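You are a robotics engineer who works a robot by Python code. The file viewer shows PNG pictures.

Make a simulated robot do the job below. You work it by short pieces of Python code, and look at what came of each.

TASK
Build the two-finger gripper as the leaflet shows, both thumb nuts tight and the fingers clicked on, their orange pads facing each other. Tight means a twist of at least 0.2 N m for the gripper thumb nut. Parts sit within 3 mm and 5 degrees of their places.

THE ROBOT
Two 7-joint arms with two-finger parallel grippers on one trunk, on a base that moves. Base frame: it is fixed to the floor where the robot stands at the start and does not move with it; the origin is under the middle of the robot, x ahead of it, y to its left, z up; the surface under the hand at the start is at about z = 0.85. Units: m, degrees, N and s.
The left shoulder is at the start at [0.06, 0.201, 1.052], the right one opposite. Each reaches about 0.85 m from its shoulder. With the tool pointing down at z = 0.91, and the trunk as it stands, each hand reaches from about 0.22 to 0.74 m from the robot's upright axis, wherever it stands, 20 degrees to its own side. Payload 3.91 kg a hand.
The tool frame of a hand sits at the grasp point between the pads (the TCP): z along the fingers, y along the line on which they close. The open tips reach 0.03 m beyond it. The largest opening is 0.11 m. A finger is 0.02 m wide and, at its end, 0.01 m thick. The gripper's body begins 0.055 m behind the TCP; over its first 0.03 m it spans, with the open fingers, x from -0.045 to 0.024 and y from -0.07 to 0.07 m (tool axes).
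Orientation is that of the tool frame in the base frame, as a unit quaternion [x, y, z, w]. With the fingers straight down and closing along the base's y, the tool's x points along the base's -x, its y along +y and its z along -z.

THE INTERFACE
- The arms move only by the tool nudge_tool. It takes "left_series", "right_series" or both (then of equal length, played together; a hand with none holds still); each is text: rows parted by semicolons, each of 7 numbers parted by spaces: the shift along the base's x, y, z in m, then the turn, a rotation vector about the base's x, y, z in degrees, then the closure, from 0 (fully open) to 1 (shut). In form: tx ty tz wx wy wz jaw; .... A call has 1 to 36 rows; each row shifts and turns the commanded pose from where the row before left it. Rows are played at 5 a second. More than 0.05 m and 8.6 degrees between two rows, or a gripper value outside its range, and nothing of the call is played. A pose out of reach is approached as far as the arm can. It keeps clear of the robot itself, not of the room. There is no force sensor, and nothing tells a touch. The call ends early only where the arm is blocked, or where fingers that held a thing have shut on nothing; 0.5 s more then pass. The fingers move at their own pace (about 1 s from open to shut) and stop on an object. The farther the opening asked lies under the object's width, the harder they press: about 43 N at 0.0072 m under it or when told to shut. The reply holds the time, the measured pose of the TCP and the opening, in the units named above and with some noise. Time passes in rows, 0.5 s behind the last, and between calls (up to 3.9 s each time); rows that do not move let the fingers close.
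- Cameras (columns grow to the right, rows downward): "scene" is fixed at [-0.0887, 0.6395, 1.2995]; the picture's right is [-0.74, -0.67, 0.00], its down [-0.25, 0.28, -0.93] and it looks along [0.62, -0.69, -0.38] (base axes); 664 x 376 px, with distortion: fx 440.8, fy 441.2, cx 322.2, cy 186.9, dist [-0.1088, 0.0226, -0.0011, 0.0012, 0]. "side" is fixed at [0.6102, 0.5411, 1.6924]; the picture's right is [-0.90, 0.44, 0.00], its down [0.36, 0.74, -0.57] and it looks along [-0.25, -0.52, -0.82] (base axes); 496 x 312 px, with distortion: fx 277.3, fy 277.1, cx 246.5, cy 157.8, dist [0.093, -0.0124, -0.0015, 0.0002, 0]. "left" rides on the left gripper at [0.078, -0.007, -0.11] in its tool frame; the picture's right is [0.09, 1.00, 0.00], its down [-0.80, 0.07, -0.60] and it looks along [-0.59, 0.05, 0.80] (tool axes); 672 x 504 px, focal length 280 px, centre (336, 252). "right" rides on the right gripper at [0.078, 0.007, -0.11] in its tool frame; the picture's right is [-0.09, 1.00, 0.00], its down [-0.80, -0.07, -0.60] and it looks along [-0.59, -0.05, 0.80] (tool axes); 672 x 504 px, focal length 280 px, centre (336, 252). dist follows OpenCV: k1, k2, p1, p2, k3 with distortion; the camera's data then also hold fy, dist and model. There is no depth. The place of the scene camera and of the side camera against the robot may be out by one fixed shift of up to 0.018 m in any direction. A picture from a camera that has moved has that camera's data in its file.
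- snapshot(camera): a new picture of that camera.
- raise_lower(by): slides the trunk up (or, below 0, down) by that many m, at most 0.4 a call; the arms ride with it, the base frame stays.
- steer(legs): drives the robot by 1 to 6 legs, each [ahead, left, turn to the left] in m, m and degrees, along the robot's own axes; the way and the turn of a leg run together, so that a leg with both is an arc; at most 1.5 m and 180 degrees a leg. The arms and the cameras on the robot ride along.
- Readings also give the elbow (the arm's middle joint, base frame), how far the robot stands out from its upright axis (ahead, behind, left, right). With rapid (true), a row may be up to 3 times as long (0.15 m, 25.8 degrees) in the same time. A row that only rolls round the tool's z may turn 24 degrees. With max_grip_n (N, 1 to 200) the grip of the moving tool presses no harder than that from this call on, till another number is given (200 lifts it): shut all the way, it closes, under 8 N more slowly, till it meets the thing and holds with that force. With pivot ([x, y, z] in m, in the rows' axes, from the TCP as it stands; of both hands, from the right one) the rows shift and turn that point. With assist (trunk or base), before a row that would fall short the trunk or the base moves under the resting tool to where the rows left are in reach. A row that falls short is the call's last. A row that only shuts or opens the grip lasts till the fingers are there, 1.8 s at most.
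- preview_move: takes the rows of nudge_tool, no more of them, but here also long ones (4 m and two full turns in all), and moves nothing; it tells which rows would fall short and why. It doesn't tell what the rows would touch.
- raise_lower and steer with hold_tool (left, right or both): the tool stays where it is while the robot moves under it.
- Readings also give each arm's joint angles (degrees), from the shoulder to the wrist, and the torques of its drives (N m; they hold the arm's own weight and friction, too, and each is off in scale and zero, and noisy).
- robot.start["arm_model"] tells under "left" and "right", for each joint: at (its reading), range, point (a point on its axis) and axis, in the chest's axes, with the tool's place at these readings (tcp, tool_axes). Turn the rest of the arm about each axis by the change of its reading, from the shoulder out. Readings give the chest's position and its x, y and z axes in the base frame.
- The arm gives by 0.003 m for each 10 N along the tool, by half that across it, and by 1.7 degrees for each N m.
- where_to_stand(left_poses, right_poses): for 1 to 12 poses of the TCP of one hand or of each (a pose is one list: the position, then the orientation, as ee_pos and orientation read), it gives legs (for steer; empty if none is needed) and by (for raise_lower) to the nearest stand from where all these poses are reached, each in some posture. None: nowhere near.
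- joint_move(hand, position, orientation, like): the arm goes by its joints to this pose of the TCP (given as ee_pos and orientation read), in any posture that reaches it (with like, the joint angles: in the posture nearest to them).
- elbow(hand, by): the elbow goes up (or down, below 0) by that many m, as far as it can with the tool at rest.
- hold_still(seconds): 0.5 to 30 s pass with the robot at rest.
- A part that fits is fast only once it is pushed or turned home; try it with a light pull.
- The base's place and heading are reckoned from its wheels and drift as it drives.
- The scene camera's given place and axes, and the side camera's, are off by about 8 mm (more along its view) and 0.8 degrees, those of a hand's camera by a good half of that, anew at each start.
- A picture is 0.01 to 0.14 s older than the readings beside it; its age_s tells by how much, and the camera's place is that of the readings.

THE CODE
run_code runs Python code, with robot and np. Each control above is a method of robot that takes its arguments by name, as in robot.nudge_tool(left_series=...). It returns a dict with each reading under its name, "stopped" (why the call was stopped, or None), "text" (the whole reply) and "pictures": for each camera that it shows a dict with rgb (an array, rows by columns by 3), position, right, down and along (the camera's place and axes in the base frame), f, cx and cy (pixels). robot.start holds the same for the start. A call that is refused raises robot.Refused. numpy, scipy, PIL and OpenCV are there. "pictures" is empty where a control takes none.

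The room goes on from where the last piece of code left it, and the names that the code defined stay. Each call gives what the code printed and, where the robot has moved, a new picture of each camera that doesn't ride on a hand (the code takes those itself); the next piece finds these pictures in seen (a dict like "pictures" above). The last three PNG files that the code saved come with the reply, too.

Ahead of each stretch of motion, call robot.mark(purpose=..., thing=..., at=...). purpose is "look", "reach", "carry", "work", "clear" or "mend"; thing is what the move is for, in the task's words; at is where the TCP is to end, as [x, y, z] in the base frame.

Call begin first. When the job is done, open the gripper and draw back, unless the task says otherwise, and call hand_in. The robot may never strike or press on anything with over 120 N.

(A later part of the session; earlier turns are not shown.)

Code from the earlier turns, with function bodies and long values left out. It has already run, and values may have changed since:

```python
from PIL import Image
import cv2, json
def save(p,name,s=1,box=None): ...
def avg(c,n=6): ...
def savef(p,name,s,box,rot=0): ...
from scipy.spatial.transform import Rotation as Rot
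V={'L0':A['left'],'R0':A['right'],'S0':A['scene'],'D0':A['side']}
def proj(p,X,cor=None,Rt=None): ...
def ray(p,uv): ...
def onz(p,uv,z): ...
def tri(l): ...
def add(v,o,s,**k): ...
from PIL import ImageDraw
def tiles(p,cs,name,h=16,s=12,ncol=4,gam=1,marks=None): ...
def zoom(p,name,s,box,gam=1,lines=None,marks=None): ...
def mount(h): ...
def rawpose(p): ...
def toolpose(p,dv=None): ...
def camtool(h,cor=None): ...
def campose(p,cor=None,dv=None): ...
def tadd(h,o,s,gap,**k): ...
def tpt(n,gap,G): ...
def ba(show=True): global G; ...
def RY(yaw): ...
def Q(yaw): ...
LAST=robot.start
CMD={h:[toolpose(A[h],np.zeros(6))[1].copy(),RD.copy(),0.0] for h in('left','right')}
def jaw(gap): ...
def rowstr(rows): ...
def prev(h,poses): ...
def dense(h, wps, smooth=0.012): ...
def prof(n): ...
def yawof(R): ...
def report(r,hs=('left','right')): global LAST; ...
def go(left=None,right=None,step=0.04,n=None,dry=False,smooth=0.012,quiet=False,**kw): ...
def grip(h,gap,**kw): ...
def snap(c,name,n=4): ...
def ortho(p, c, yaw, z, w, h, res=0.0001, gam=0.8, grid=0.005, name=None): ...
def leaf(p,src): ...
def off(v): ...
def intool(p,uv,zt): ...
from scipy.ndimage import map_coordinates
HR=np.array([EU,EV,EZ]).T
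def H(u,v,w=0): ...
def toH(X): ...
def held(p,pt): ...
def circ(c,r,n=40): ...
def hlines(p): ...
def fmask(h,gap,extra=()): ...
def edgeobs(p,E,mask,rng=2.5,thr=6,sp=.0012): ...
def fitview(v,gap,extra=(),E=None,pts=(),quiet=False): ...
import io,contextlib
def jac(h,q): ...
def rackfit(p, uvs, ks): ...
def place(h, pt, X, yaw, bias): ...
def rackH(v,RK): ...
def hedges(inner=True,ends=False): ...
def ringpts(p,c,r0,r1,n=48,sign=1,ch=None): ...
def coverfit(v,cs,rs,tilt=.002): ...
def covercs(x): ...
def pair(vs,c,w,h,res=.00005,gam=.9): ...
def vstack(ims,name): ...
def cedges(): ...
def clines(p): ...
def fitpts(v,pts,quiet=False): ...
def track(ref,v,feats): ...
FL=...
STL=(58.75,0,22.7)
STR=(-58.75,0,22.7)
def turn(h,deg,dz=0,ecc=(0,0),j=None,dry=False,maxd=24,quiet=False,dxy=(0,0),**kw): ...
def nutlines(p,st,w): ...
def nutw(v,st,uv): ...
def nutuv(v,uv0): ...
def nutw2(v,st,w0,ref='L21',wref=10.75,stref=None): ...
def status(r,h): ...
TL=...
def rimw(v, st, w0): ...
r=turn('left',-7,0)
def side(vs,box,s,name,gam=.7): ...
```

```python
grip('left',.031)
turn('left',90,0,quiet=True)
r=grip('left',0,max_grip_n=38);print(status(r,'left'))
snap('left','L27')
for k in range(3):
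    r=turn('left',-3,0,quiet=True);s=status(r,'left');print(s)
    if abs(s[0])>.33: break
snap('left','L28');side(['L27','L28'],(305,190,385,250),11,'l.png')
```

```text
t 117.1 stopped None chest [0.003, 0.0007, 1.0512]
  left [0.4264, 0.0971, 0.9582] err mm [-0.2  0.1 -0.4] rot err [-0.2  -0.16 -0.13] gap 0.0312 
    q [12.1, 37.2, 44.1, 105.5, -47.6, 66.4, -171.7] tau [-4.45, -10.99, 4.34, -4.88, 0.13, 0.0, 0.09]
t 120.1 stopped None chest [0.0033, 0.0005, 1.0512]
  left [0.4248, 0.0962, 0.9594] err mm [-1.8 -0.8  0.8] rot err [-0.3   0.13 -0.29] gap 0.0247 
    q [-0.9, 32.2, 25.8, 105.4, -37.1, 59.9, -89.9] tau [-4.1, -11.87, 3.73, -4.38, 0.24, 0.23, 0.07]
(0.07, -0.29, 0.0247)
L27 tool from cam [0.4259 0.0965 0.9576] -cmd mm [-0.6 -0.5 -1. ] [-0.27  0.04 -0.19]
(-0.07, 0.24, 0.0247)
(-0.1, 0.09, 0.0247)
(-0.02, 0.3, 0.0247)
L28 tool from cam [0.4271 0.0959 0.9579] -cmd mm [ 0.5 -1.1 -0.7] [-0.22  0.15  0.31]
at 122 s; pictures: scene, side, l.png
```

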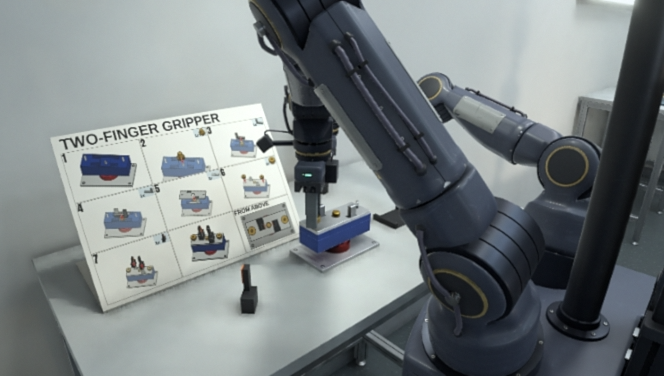

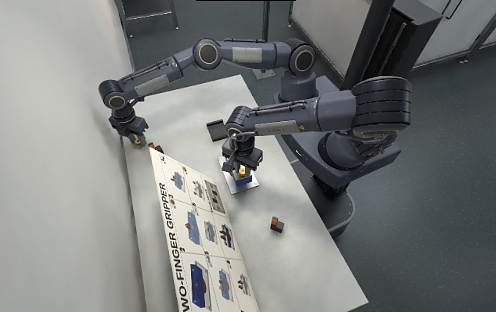

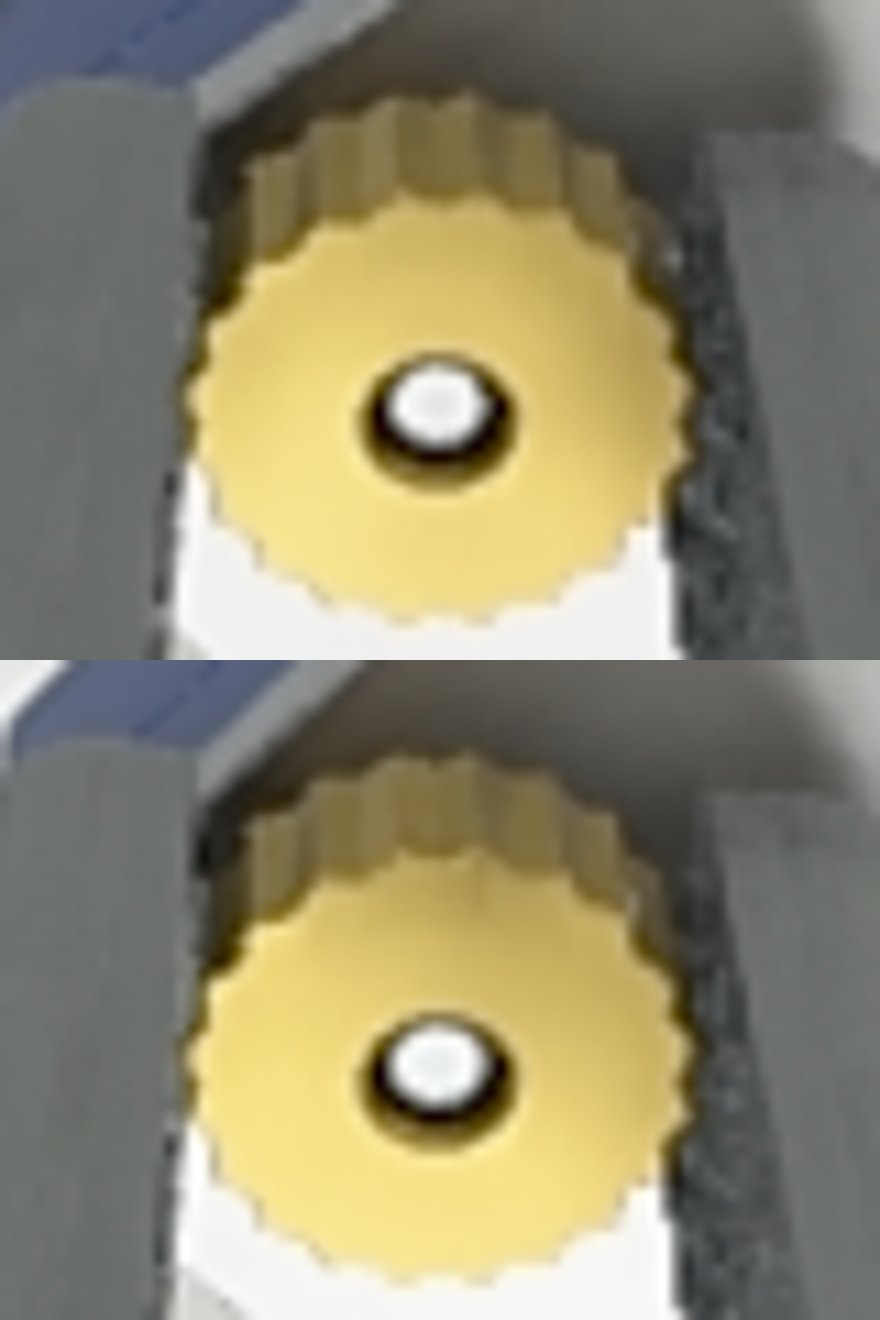

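```python
def knurl(v,c,z=.0168):
    # phase of the knurl on the nut's near rim, in the tool frame
    p=V[v];ct=camtool(p['cam']);a=np.radians(np.arange(-54,54,.5));s=0
    for dz in(.003,.005,.007):
        U=proj(p,np.c_[c[0]+.0122*np.cos(a),c[1]+.0122*np.sin(a),0*a+z+dz],Rt=ct);g=map_coordinates(p['rgb'][...,0],[U[:,1]-.5,U[:,0]-.5],order=1)
        s=s+((g-np.polyval(np.polyfit(a,g,2),a))*np.hanning(len(a))*np.exp(-20j*a)).sum()
    return round(float(np.degrees(np.angle(s))/20),1)
cN=intool(V['L28'],(305+438/11,190+420/11),.0168);print(cN,knurl('L27',cN),knurl('L28',cN))
tot=9
for k in range(8):
    r=turn('left',-6,0,quiet=True);tot+=6;s=status(r,'left')
    with contextlib.redirect_stdout(io.StringIO()): snap('left','L29',2)
    ph=knurl('L29',cN);print(tot,s,ph)
    if abs(s[0])>.3 or abs((ph-knurl('L28',cN)+9)%18-9)>3: break
side(['L28','L29'],(305,190,385,250),11,'l.png')
```

```text
[-0.0009  0.0001  0.0168] 0.8 0.4
15 (-0.15, 0.13, 0.0247) 0.9
21 (-0.25, 0.49, 0.0247) 0.7
27 (-0.28, 0.21, 0.0248) 0.7
33 (-0.18, 0.33, 0.0247) 1.4
39 (-0.03, 0.01, 0.0247) -7.9
at 125 s; pictures: scene, side, l.png
```

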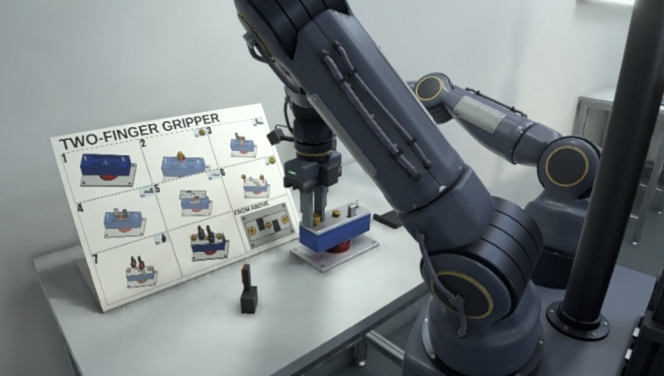

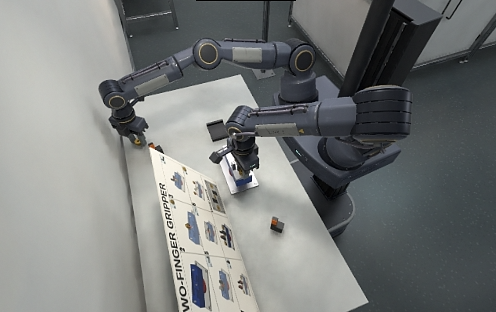

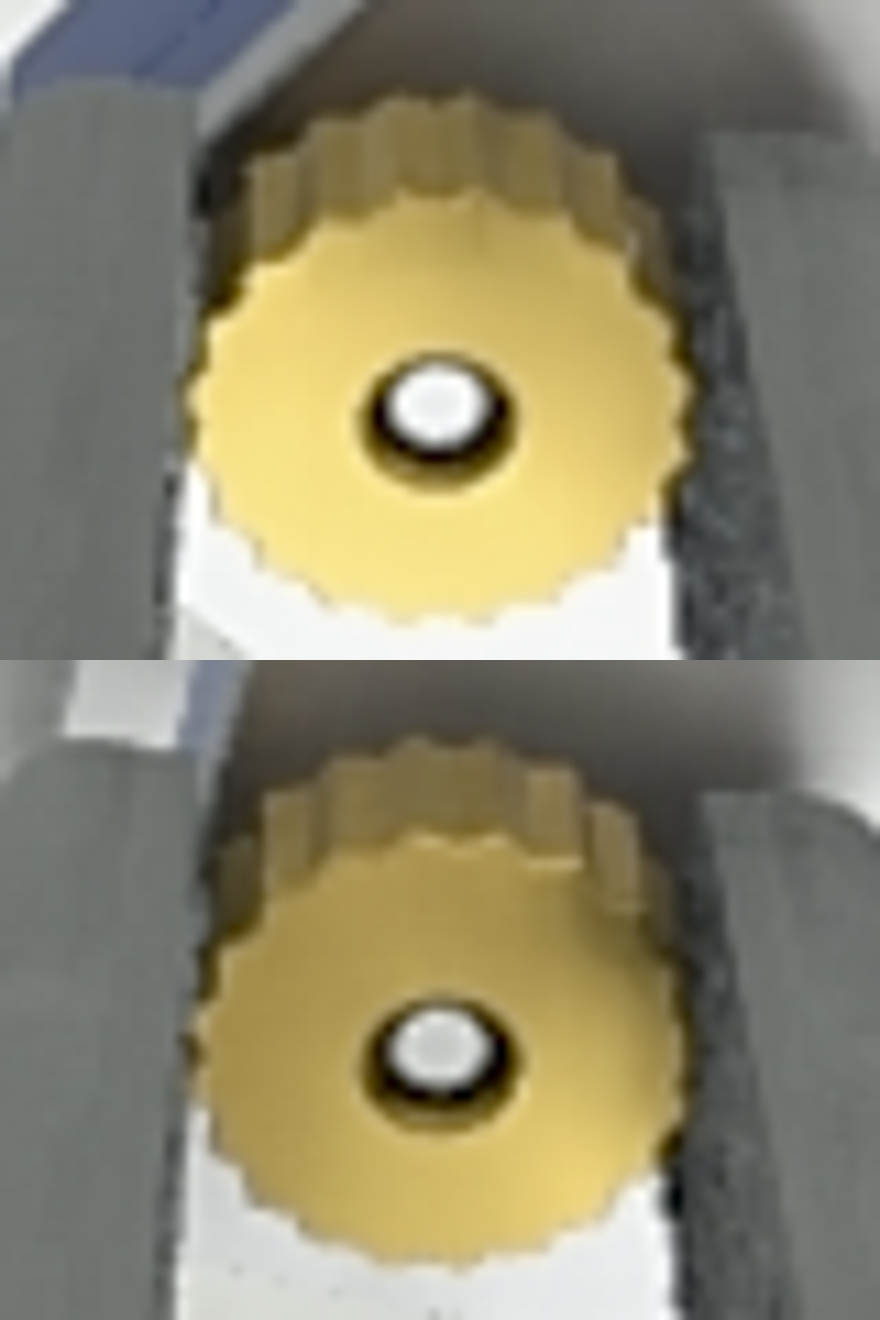

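```python
def toolortho(v,c,z,w=.032,res=.00008,gam=.7):
    p=V[v];n=int(w/res);a=(np.arange(n)+.5-n/2)*res
    X=np.stack(np.broadcast_arrays(c[0]-a[:,None],c[1]+a[None,:],z),-1)
    uv=(proj(p,X,Rt=camtool(p['cam']))-.5).astype(np.float32);im=cv2.remap(p['rgb'].astype(np.float32),uv[...,0],uv[...,1],cv2.INTER_CUBIC)
    return Image.fromarray((255*(np.clip(im,0,255)/255)**gam).astype(np.uint8))
def polar(v,c,z,gam=.7):
    p=V[v];a=np.radians(np.arange(-90,270,.25));r=np.arange(.010,.0165,.00005)
    X=np.stack(np.broadcast_arrays(c[0]+r[:,None]*np.cos(a),c[1]+r[:,None]*np.sin(a),z),-1)
    uv=(proj(p,X,Rt=camtool(p['cam']))-.5).astype(np.float32);im=cv2.remap(p['rgb'].astype(np.float32),uv[...,0],uv[...,1],cv2.INTER_CUBIC)
    im=Image.fromarray((255*(np.clip(im,0,255)/255)**gam).astype(np.uint8));d=ImageDraw.Draw(im)
    for x in range(0,1440,120): d.line((x,0,x,12),fill=(255,0,0))
    return im
cs={'L25':(438,420),'L26':(440,418),'L27':(438,422),'L28':(438,420),'L29':(441,403)}
vstack([polar(v,intool(V[v],(305+c[0]/11,190+c[1]/11),.0168),.0168) for v,c in cs.items()],'l.png')
for v in cs: print(v,yawof(toolpose(V[v])[0]))
```

```text
L25 139.68305691985518
L26 132.54761068178874
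L27 -137.18870187837598
L28 -145.68727559094862
L29 -175.94056281340764
at 125 s; pictures: l.png
```

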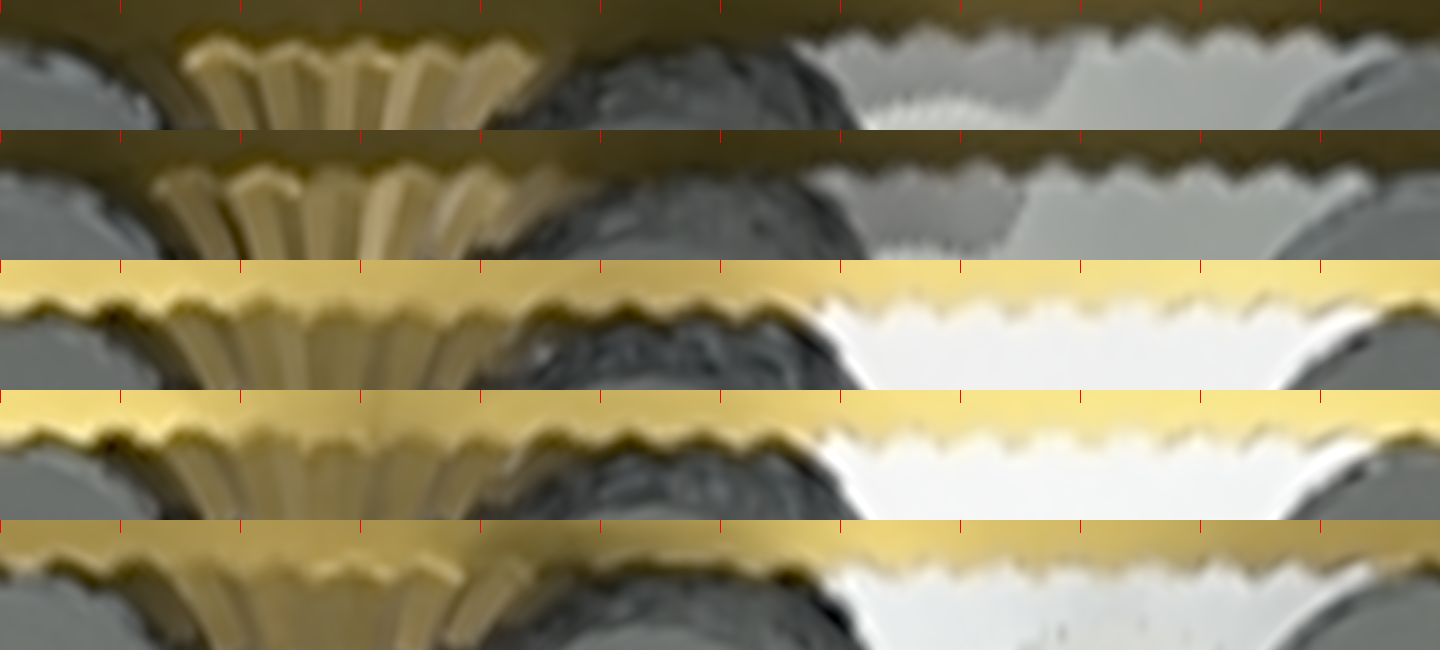

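```python
def rimphase(v,c,z=.0168):
    p=V[v];ct=camtool(p['cam']);a=np.radians(np.arange(135,225,.5));s=0
    for r_ in np.arange(.0116,.0131,.0002):
        U=proj(p,np.c_[c[0]+r_*np.cos(a),c[1]+r_*np.sin(a),0*a+z],Rt=ct);g=map_coordinates(p['rgb'].mean(2),[U[:,1]-.5,U[:,0]-.5],order=1)
        s=s+((g-np.polyval(np.polyfit(a,g,2),a))*np.hanning(len(a))*np.exp(-20j*a)).sum()
    return round(float(np.degrees(np.angle(s))/20),1)
cN2=intool(V['L29'],(305+441/11,190+403/11),.0168);print(rimphase('L28',cN),rimphase('L29',cN2));ph0=rimphase('L29',cN2)
for k in range(3):
    r=turn('left',-4,0,quiet=True,max_grip_n=200);tot+=4;s=status(r,'left')
    with contextlib.redirect_stdout(io.StringIO()): snap('left',f'L30_{k}',3)
    ph=rimphase(f'L30_{k}',cN2);print(tot,s,ph,r['left_joint torques'])
    if abs(s[0])>.36 or abs((ph-ph0+9)%18-9)>3.3: break
side(['L29',f'L30_{k}'],(305,190,385,250),11,'l.png')
```

```text
6.1 1.8
43 (-0.1, 0.0, 0.0242) 6.0 [-3.29, -11.45, 3.86, -5.31, -0.22, 0.3, -0.1]
at 125 s; pictures: scene, side, l.png
```

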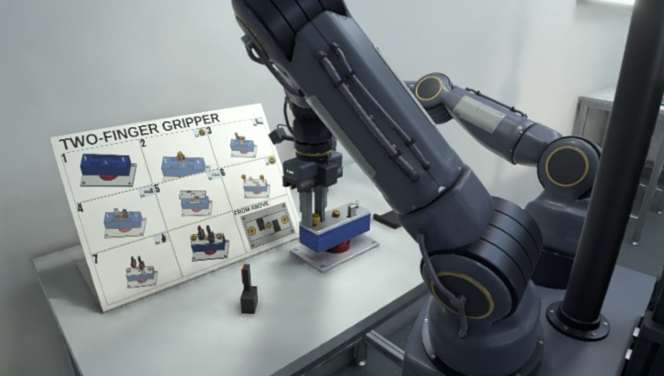

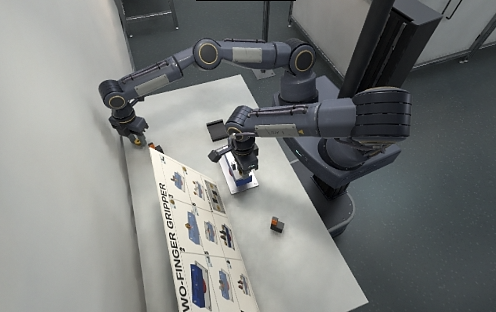

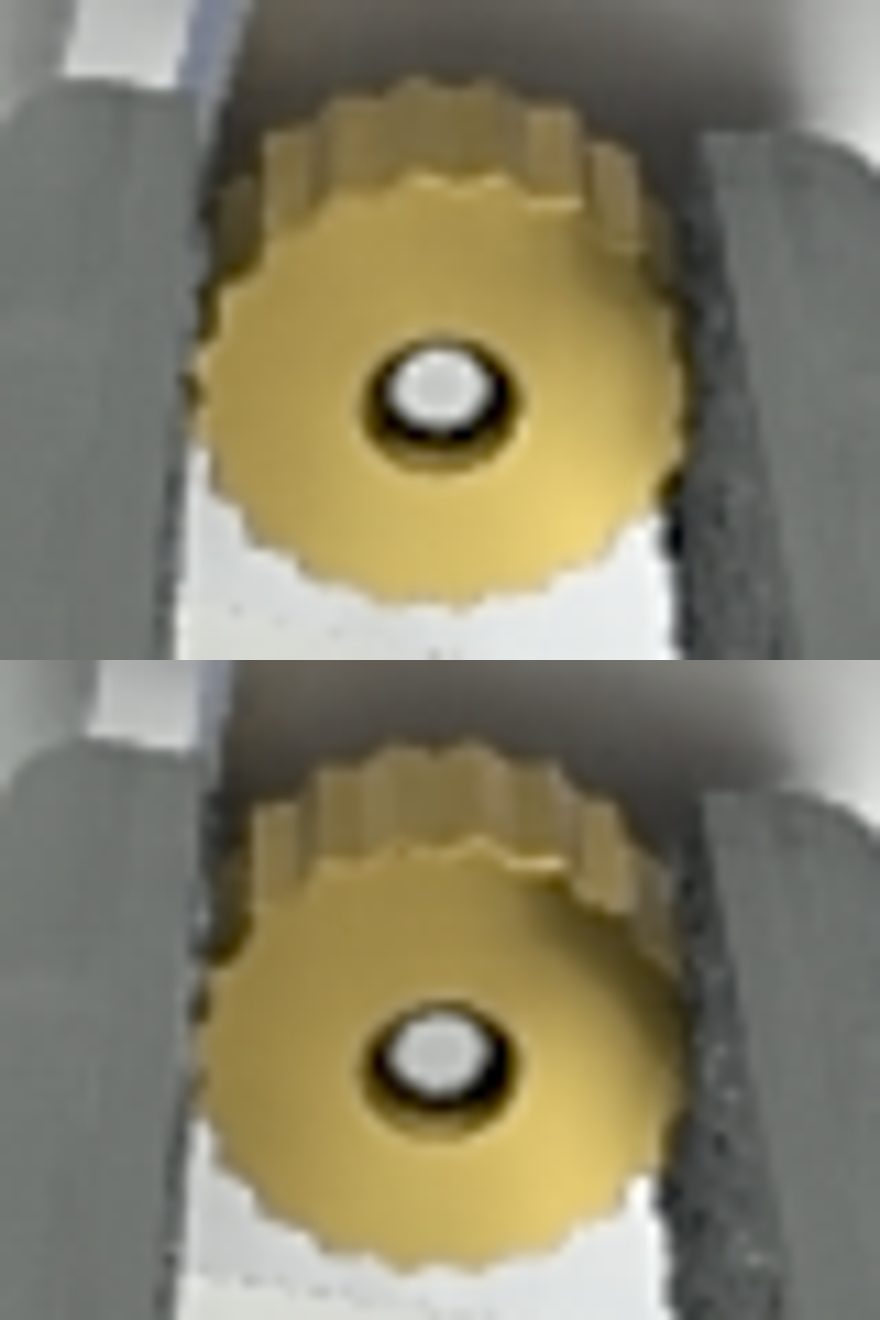

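```python
ph0=ph
for k in range(4):
    r=turn('left',-3,0,quiet=True);tot+=3;s=status(r,'left')
    with contextlib.redirect_stdout(io.StringIO()): snap('left',f'L31_{k}',3)
    ph=rimphase(f'L31_{k}',cN2);print(tot,s,ph,r['left_joint torques'])
    if abs(s[0])>.33 or abs((ph-ph0+9)%18-9)>3.3: break
side(['L30_0',f'L31_{k}'],(305,190,385,250),11,'l.png')
```

```text
46 (-0.26, 0.25, 0.0241) 8.8 [-2.77, -11.75, 3.42, -4.6, -0.41, 0.81, -0.26]
49 (-0.31, 0.96, 0.0241) -8.3 [-2.81, -11.8, 3.45, -4.67, -0.49, 0.85, -0.31]
at 126 s; pictures: scene, side, l.png
```

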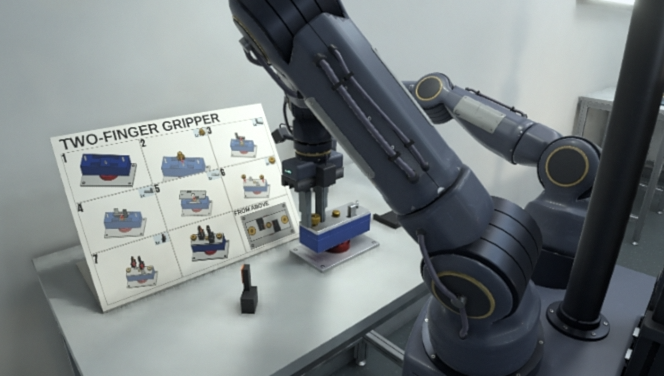

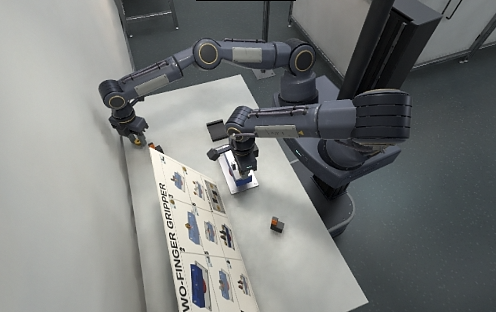

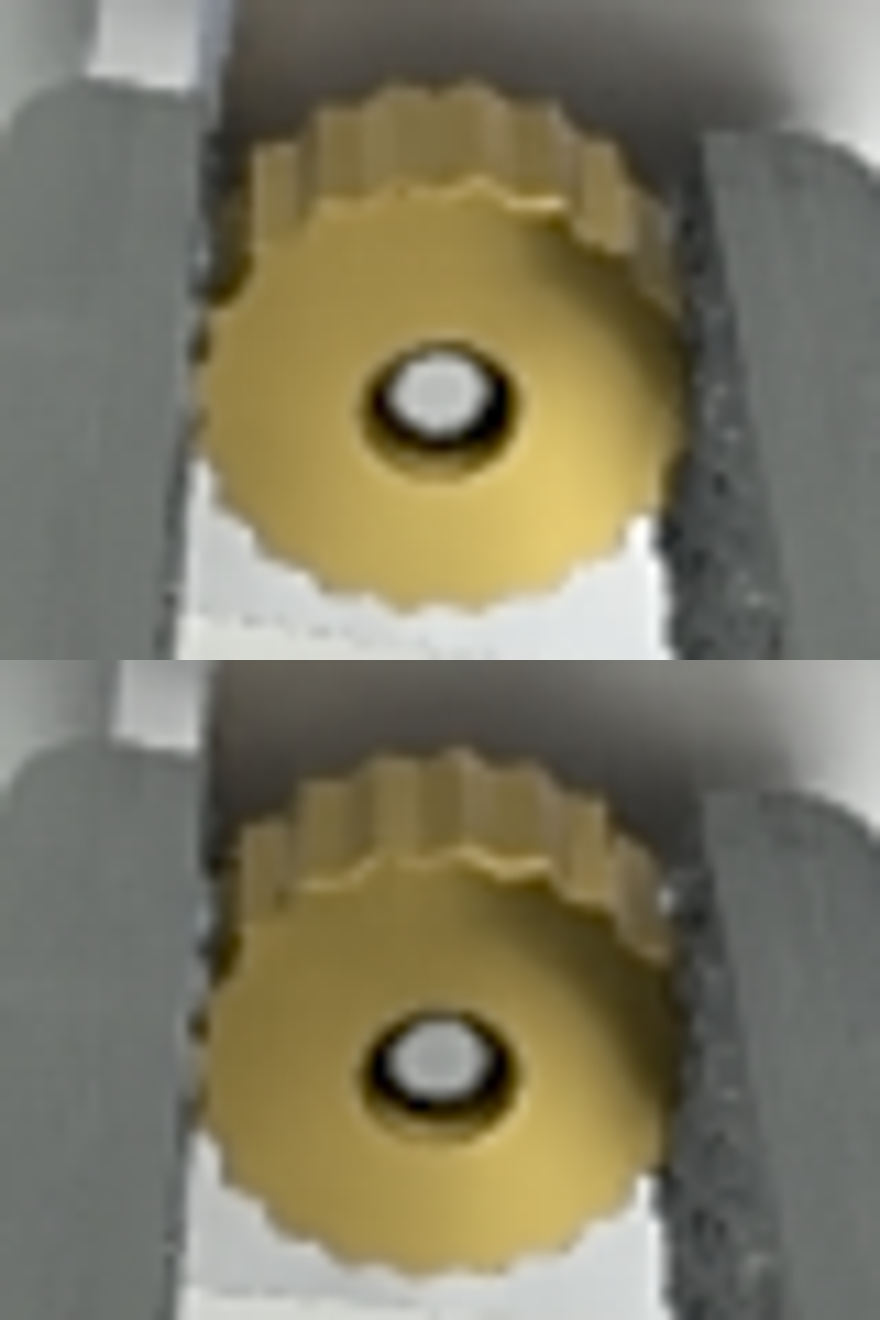

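```python
p0=CMD['left'][0].copy()
robot.mark(purpose='clear',thing='thumb nut',at=list(p0+[0,0,.045]))
grip('left',.032)
go(left=[(p0+[0,0,.045],None,jaw(.034))],step=.02)
snap('left','L32')
x=intool(V['R27'],np.array((275,165))+np.array((538,653))/10,.0176);print(x)
robot.mark(purpose='reach',thing='thumb nut',at=list(CMD['right'][0]))
go(right=[(CMD['right'][0]+CMD['right'][1]@np.array([x[0],x[1],0]),None,jaw(.031))],n=1,quiet=True)
grip('right',0,max_grip_n=35)
snap('right','R28');zoom(V['R28'],'r.png',10,(275,165,380,270),.8,[proj(V['R28'],circ([0,0,.0176],r),Rt=camtool('right')) for r in(.0037,.0125)])
a=lambda q:('L11',np.array((160,0))+np.array(q)/4);b=lambda q:('L0',np.array((430,120))+np.array(q)/12);c=lambda q:('S0',np.array((150,255))+np.array(q)/12)
for l in[[a((957,431)),b((540,310)),c((1087,522))],[a((1124,381)),b((482,178)),c((1240,525))],[a((1007,46)),b((380,572))],[a((1124,4)),b((355,512)),c((1197,110))],[a((1136,239)),b((477,441)),c((1175,175))],[a((1029,272)),b((505,495))]]: print(tri(l))
zoom(V['L32'],'l.png',4,(200,30,600,280),.8)
```

```text
t 126.9 stopped None chest [0.003, 0.0006, 1.0512]
  left [0.425, 0.0988, 0.9591] err mm [-1.6  1.8  0.5] rot err [-0.34  0.13 -0.07] gap 0.032 
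    q [6.4, 34.2, 35.5, 105.5, -42.3, 62.9, -134.9] tau [-3.94, -10.76, 4.12, -4.88, 0.07, -0.06, -0.02]
t 128.3 stopped None chest [0.003, 0.0006, 1.0512]
  left [0.425, 0.0975, 1.0056] err mm [-1.6  0.5  2. ] rot err [-0.01 -0.23 -0.19] gap 0.0349 
    q [5.5, 30.2, 37.9, 102.1, -38.3, 69.4, -137.2] tau [-3.94, -11.03, 3.97, -5.08, 0.08, -0.05, 0.01]
L32 tool from cam [0.4256 0.0977 1.0043] -cmd mm [-1.   0.7  0.6] [ 0.07 -0.03 -0.15]
[-0.0007  0.0003  0.0176]
t 130.0 stopped None chest [0.003, 0.0006, 1.0512]
  right [0.6981, -0.2358, 0.885] err mm [-0.8  1.5  0. ] rot err [-0.11 -0.04 -0.44] gap 0.0244 
    q [4.9, 75.0, 17.2, 22.6, -37.0, 84.2, -40.7] tau [-7.44, -20.97, 0.74, -5.5, 0.01, 0.01, -0.07]
R28 tool from cam [ 0.6979 -0.2372  0.886 ] -cmd mm [-1.   0.1  1. ] [-0.08 -0.05 -0.4 ]
[0.3934 0.2986 0.8793]
[0.3778 0.2849 0.8799]
[0.4155 0.2707 0.9187]
[0.4084 0.2643 0.9212]
[0.3983 0.2762 0.9211]
[0.4049 0.2828 0.9185]
at 130 s; pictures: scene, side, r.png, l.png
```

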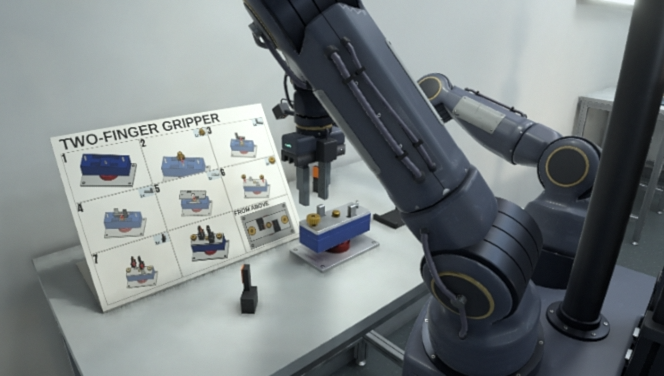

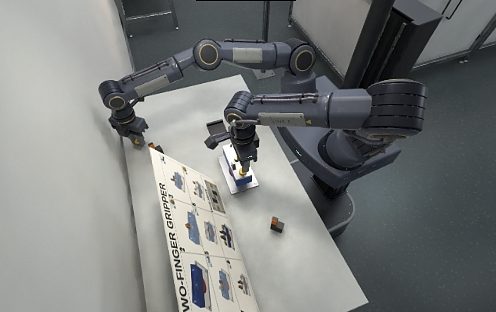

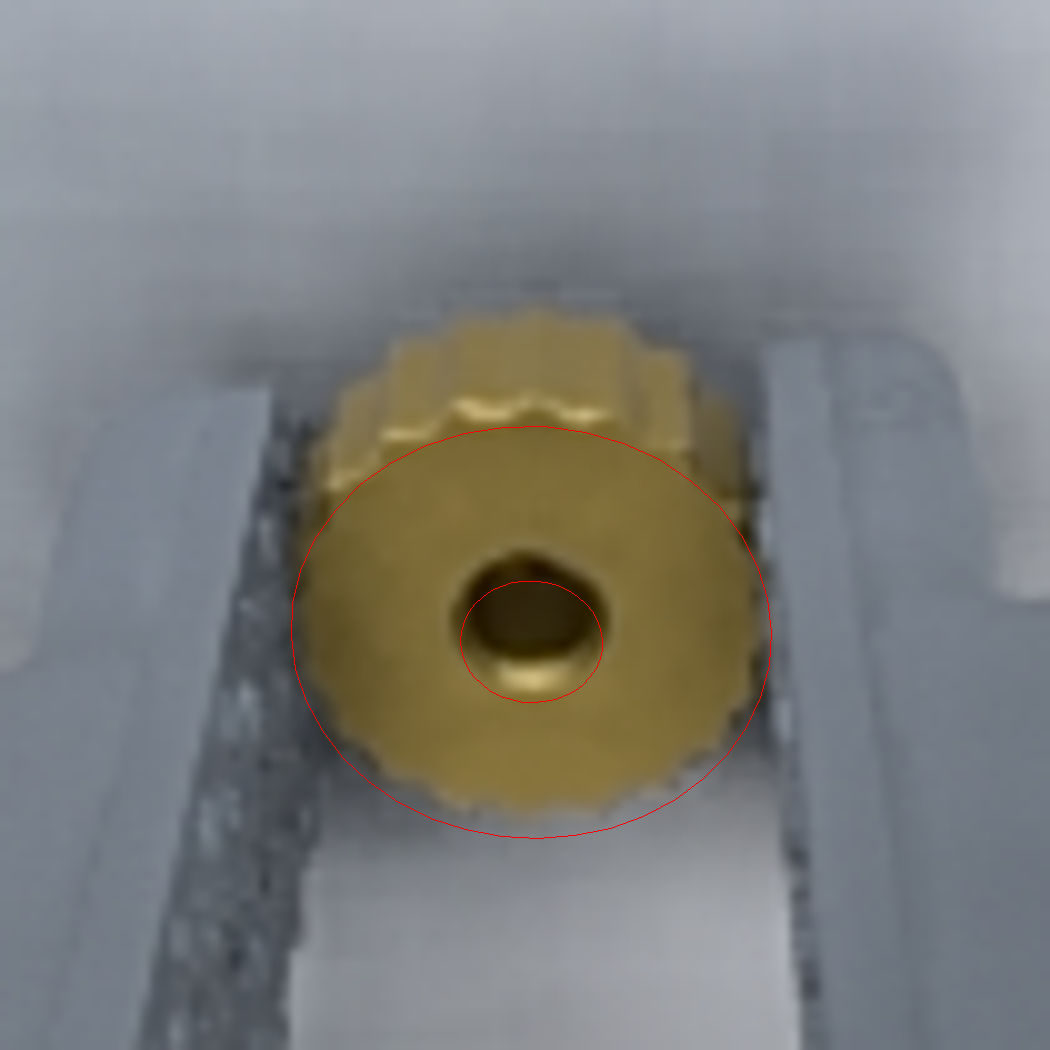

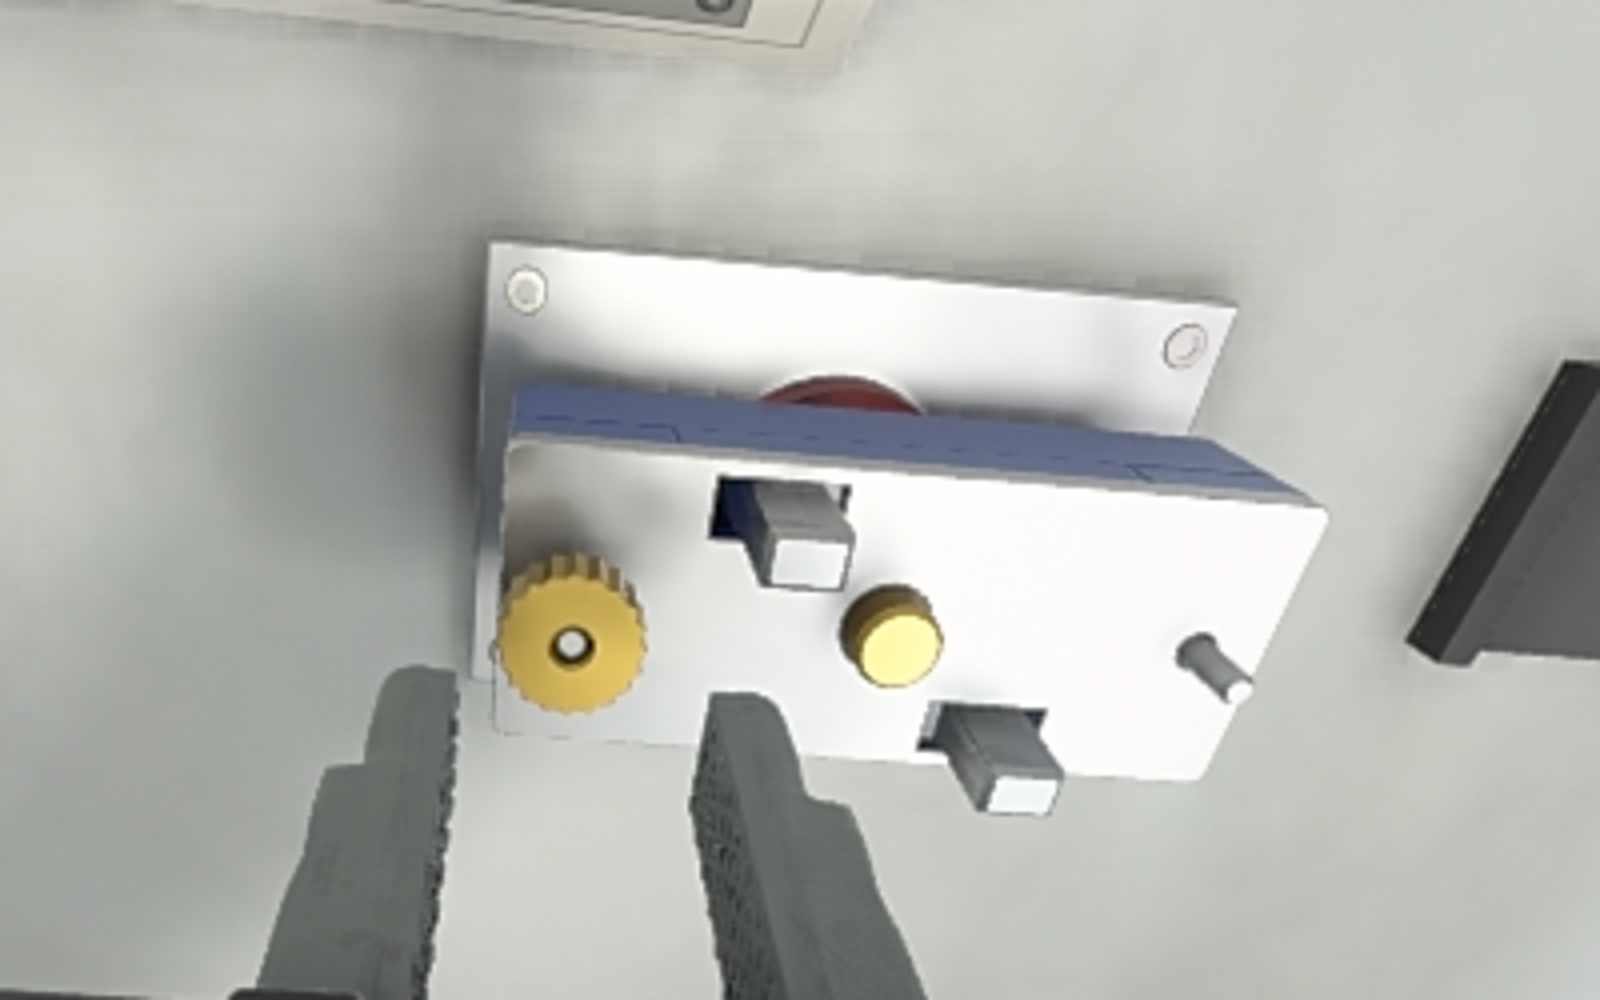

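```python
NR=intool(V['R28'],np.array((275,165))+np.array((530,620))/10,.018)+[0,0,.0175];print(NR)
tr=place('right',NR,H(STR[0],STR[1],22.7+26),220,[.0012,0,-.0005])
p0=CMD['right'][0].copy();pl=CMD['left'][0].copy()
tl=np.array([.3908,.2858,.935])+[.0015,-.0003,-.0012]
Rw=[(p0+[-.008,0,.07],RY(50),None),([.57,-.15,1.01],RY(125),None),(tr+[.012,-.008,.008],RY(220),None),(tr,None,None)]
Lw=[([.405,.24,1.01],RY(-120),None),(tl+[0,0,.065],RY(-48.7),jaw(.04)),(tl,None,None)]
go(Lw,Rw,dry=True,step=.046)
```

```text
[0.0011 0.     0.0355]
27 rows every row is in reach
at 130 s; pictures: scene, side
```

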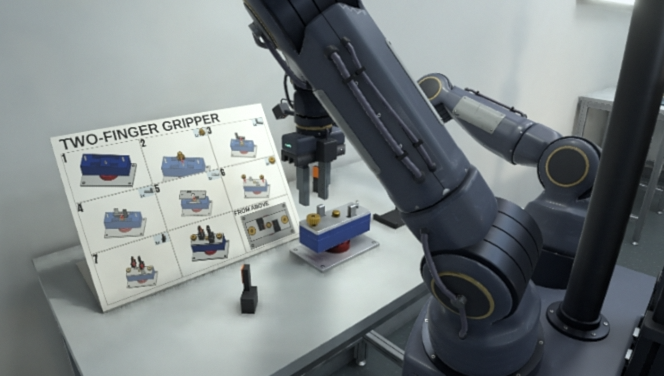

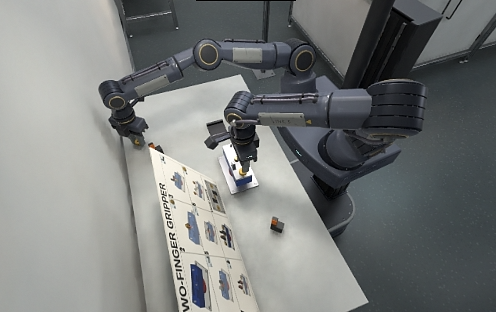

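```python
robot.mark(purpose='carry',thing='thumb nut',at=list(tr-[0,0,.038]))
go(Lw,Rw,step=.046)
snap('left','L33');snap('right','R29');print(toH(held(V['R29'],NR)))
zoom(V['R29'],'r.png',5,(120,110,420,310),.8,clines(V['R29']));zoom(V['L33'],'l.png',7,(280,150,420,300),.7)
print([l for l in LAST['text'].split('\n') if 'allow' in l])
```

```text
t 136.5 stopped None chest [0.0028, 0.0005, 1.0505]
  left [0.3917, 0.2849, 0.9339] err mm [-0.6 -0.6  0.1] rot err [-0.31  0.14 -0.23] gap 0.041 
    q [16.5, 17.9, 9.6, 114.6, -30.5, 49.3, -35.7] tau [-3.19, -9.03, 2.48, -5.0, 0.01, 0.02, 0.07]
  right [0.4146, -0.0214, 1.0051] err mm [-0.4 -0.3  1.9] rot err [ 0.07  0.15 -0.38] gap 0.0244 
    q [4.9, 43.7, 54.6, 98.3, -49.4, 78.2, -152.6] tau [-4.46, -13.27, 2.93, -4.39, -0.02, -0.06, -0.04]
L33 tool from cam [0.3927 0.2855 0.9332] -cmd mm [ 0.4  0.  -0.6] [-0.22  0.03 -0.08]
R29 tool from cam [ 0.4151 -0.0215  1.005 ] -cmd mm [ 0.1 -0.4  1.8] [ 0.08  0.22 -0.37]
[-58.9841  -1.2452  49.9744]
["left joints allow a turn about the tool's z of: [160.0, -290.0]", "right joints allow a turn about the tool's z of: [360.0, -30.0]"]
at 137 s; pictures: scene, side, r.png, l.png
```

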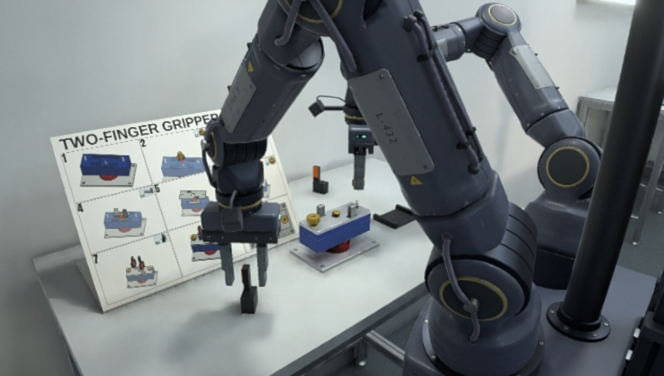

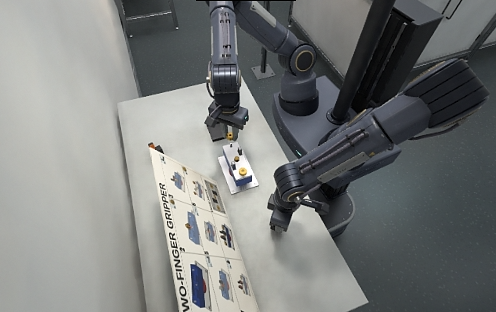

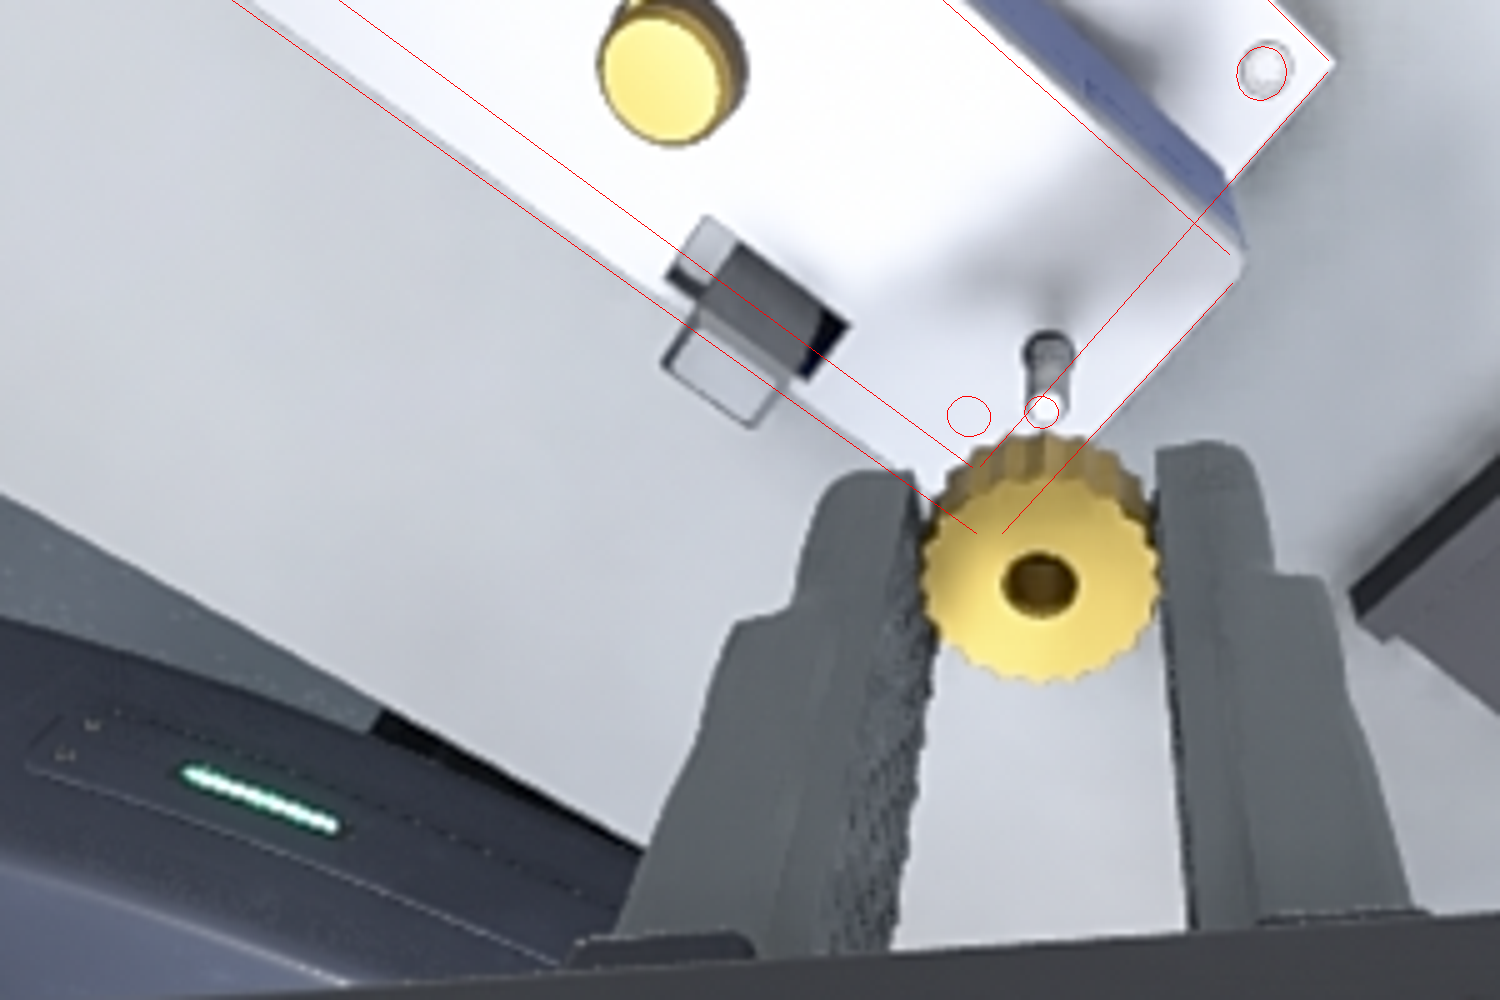

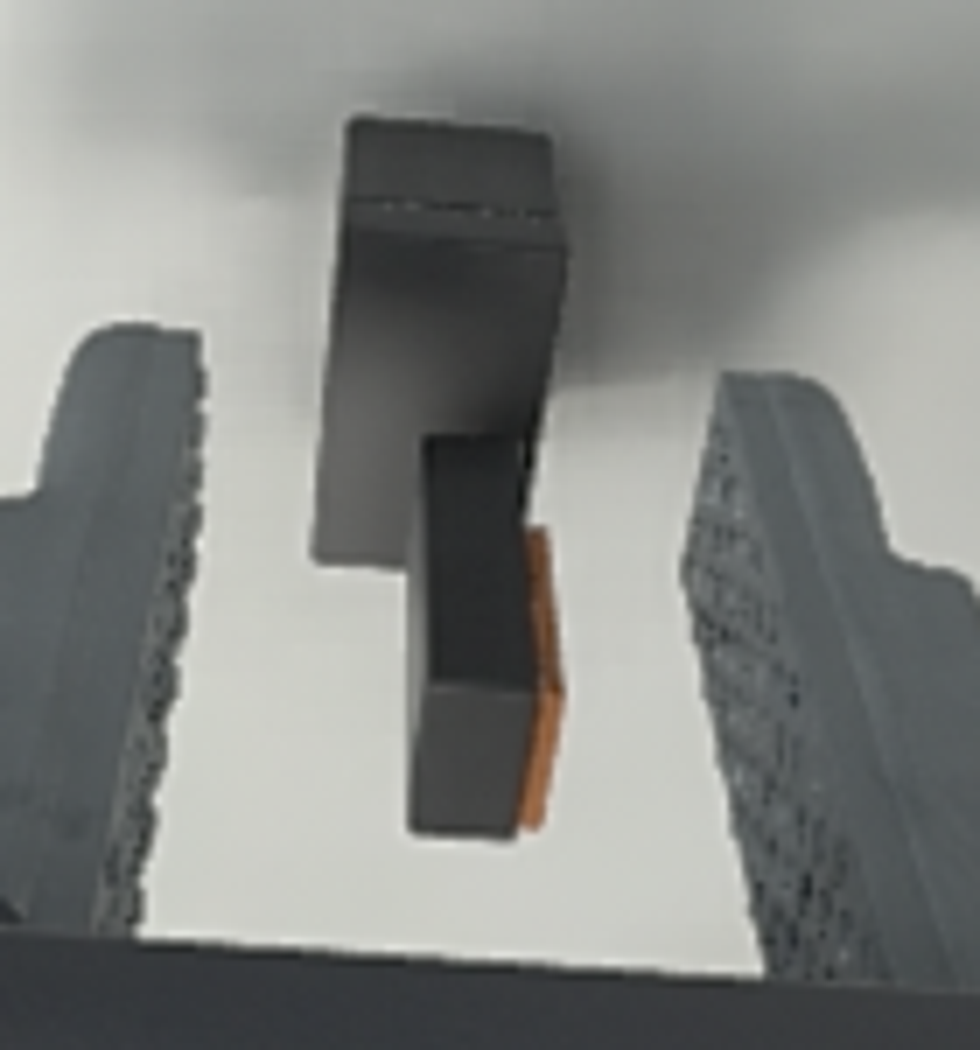

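```python
o=np.array((120,110))
fitpts('R29',[(H(*a),o+np.array(b)/5) for a,b in[(STR,(1047,412)),((-.3,0,14.6),(663,80)),((-24.3,19.8,30),(724,379)),((-70.7,-40.7,-62),(1266,68)),((-35.6,14,6),(852,326)),((-12.3,14,6),(708,214)),((-12.3,25.2,6),(665,274))]])
NR=intool(V['R29'],o+np.array((1040,586))/5,.018)+[0,0,.0175];print(NR)
e=toH(held(V['R29'],NR));print(e)
FR=[(H(-.3,0,14.6),.016),(H(23.3,-19.8,30),.014),(H(-24.3,19.8,30),.014),(H(-72,-42,-62),.016),(H(-36,14,6),.006),(H(-12,25,6),.005),(H(12,-14,6),.005)]
zoom(V['R29'],'r2.png',20,(300,165,355,225),1.3,[proj(V['R29'],circ(H(STR[0],STR[1],w),r)) for w,r in((6,.0038),(22.7,.0022))])
go(right=[(CMD['right'][0]+HR@(np.array([STR[0],STR[1],25])-e)/1000,None,None)],step=.009)
snap('right','R30');track('R29','R30',FR);e=toH(held(V['R30'],NR));print(e)
```

```text
R29 dv [-1.18 -0.08 -0.4 ] [-0.    0.02  0.01] res [1.2 0.4 0.5 0.  0.4 0.4 1.3]
[0.001  0.     0.0355]
[-59.264   0.027  49.57 ]
t 138.0 stopped None chest [0.0029, 0.0006, 1.0505]
  right [0.4147, -0.0194, 0.9784] err mm [-0.3  1.2 -0.2] rot err [ 0.07  0.15 -0.38] gap 0.0244 
    q [4.8, 45.9, 52.7, 99.9, -51.7, 75.1, -151.3] tau [-4.07, -13.19, 2.99, -3.92, -0.06, -0.15, -0.02]
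R30 tool from cam [ 0.4162 -0.0206  0.9794] -cmd mm [ 1.2 -0.1  0.7] [ 0.01  0.07 -0.42]
R30 dv [-1.37  0.77  0.01] [0.02 0.01 0.02] res [0.  0.2 0.2 0.3 0.1 0.2 0.2]
match [0.97, 0.96, 0.83, 0.95, 0.99, 0.99, 0.96]
[-57.5144  -0.8523  24.3782]
at 138 s; pictures: scene, side, r2.png
```

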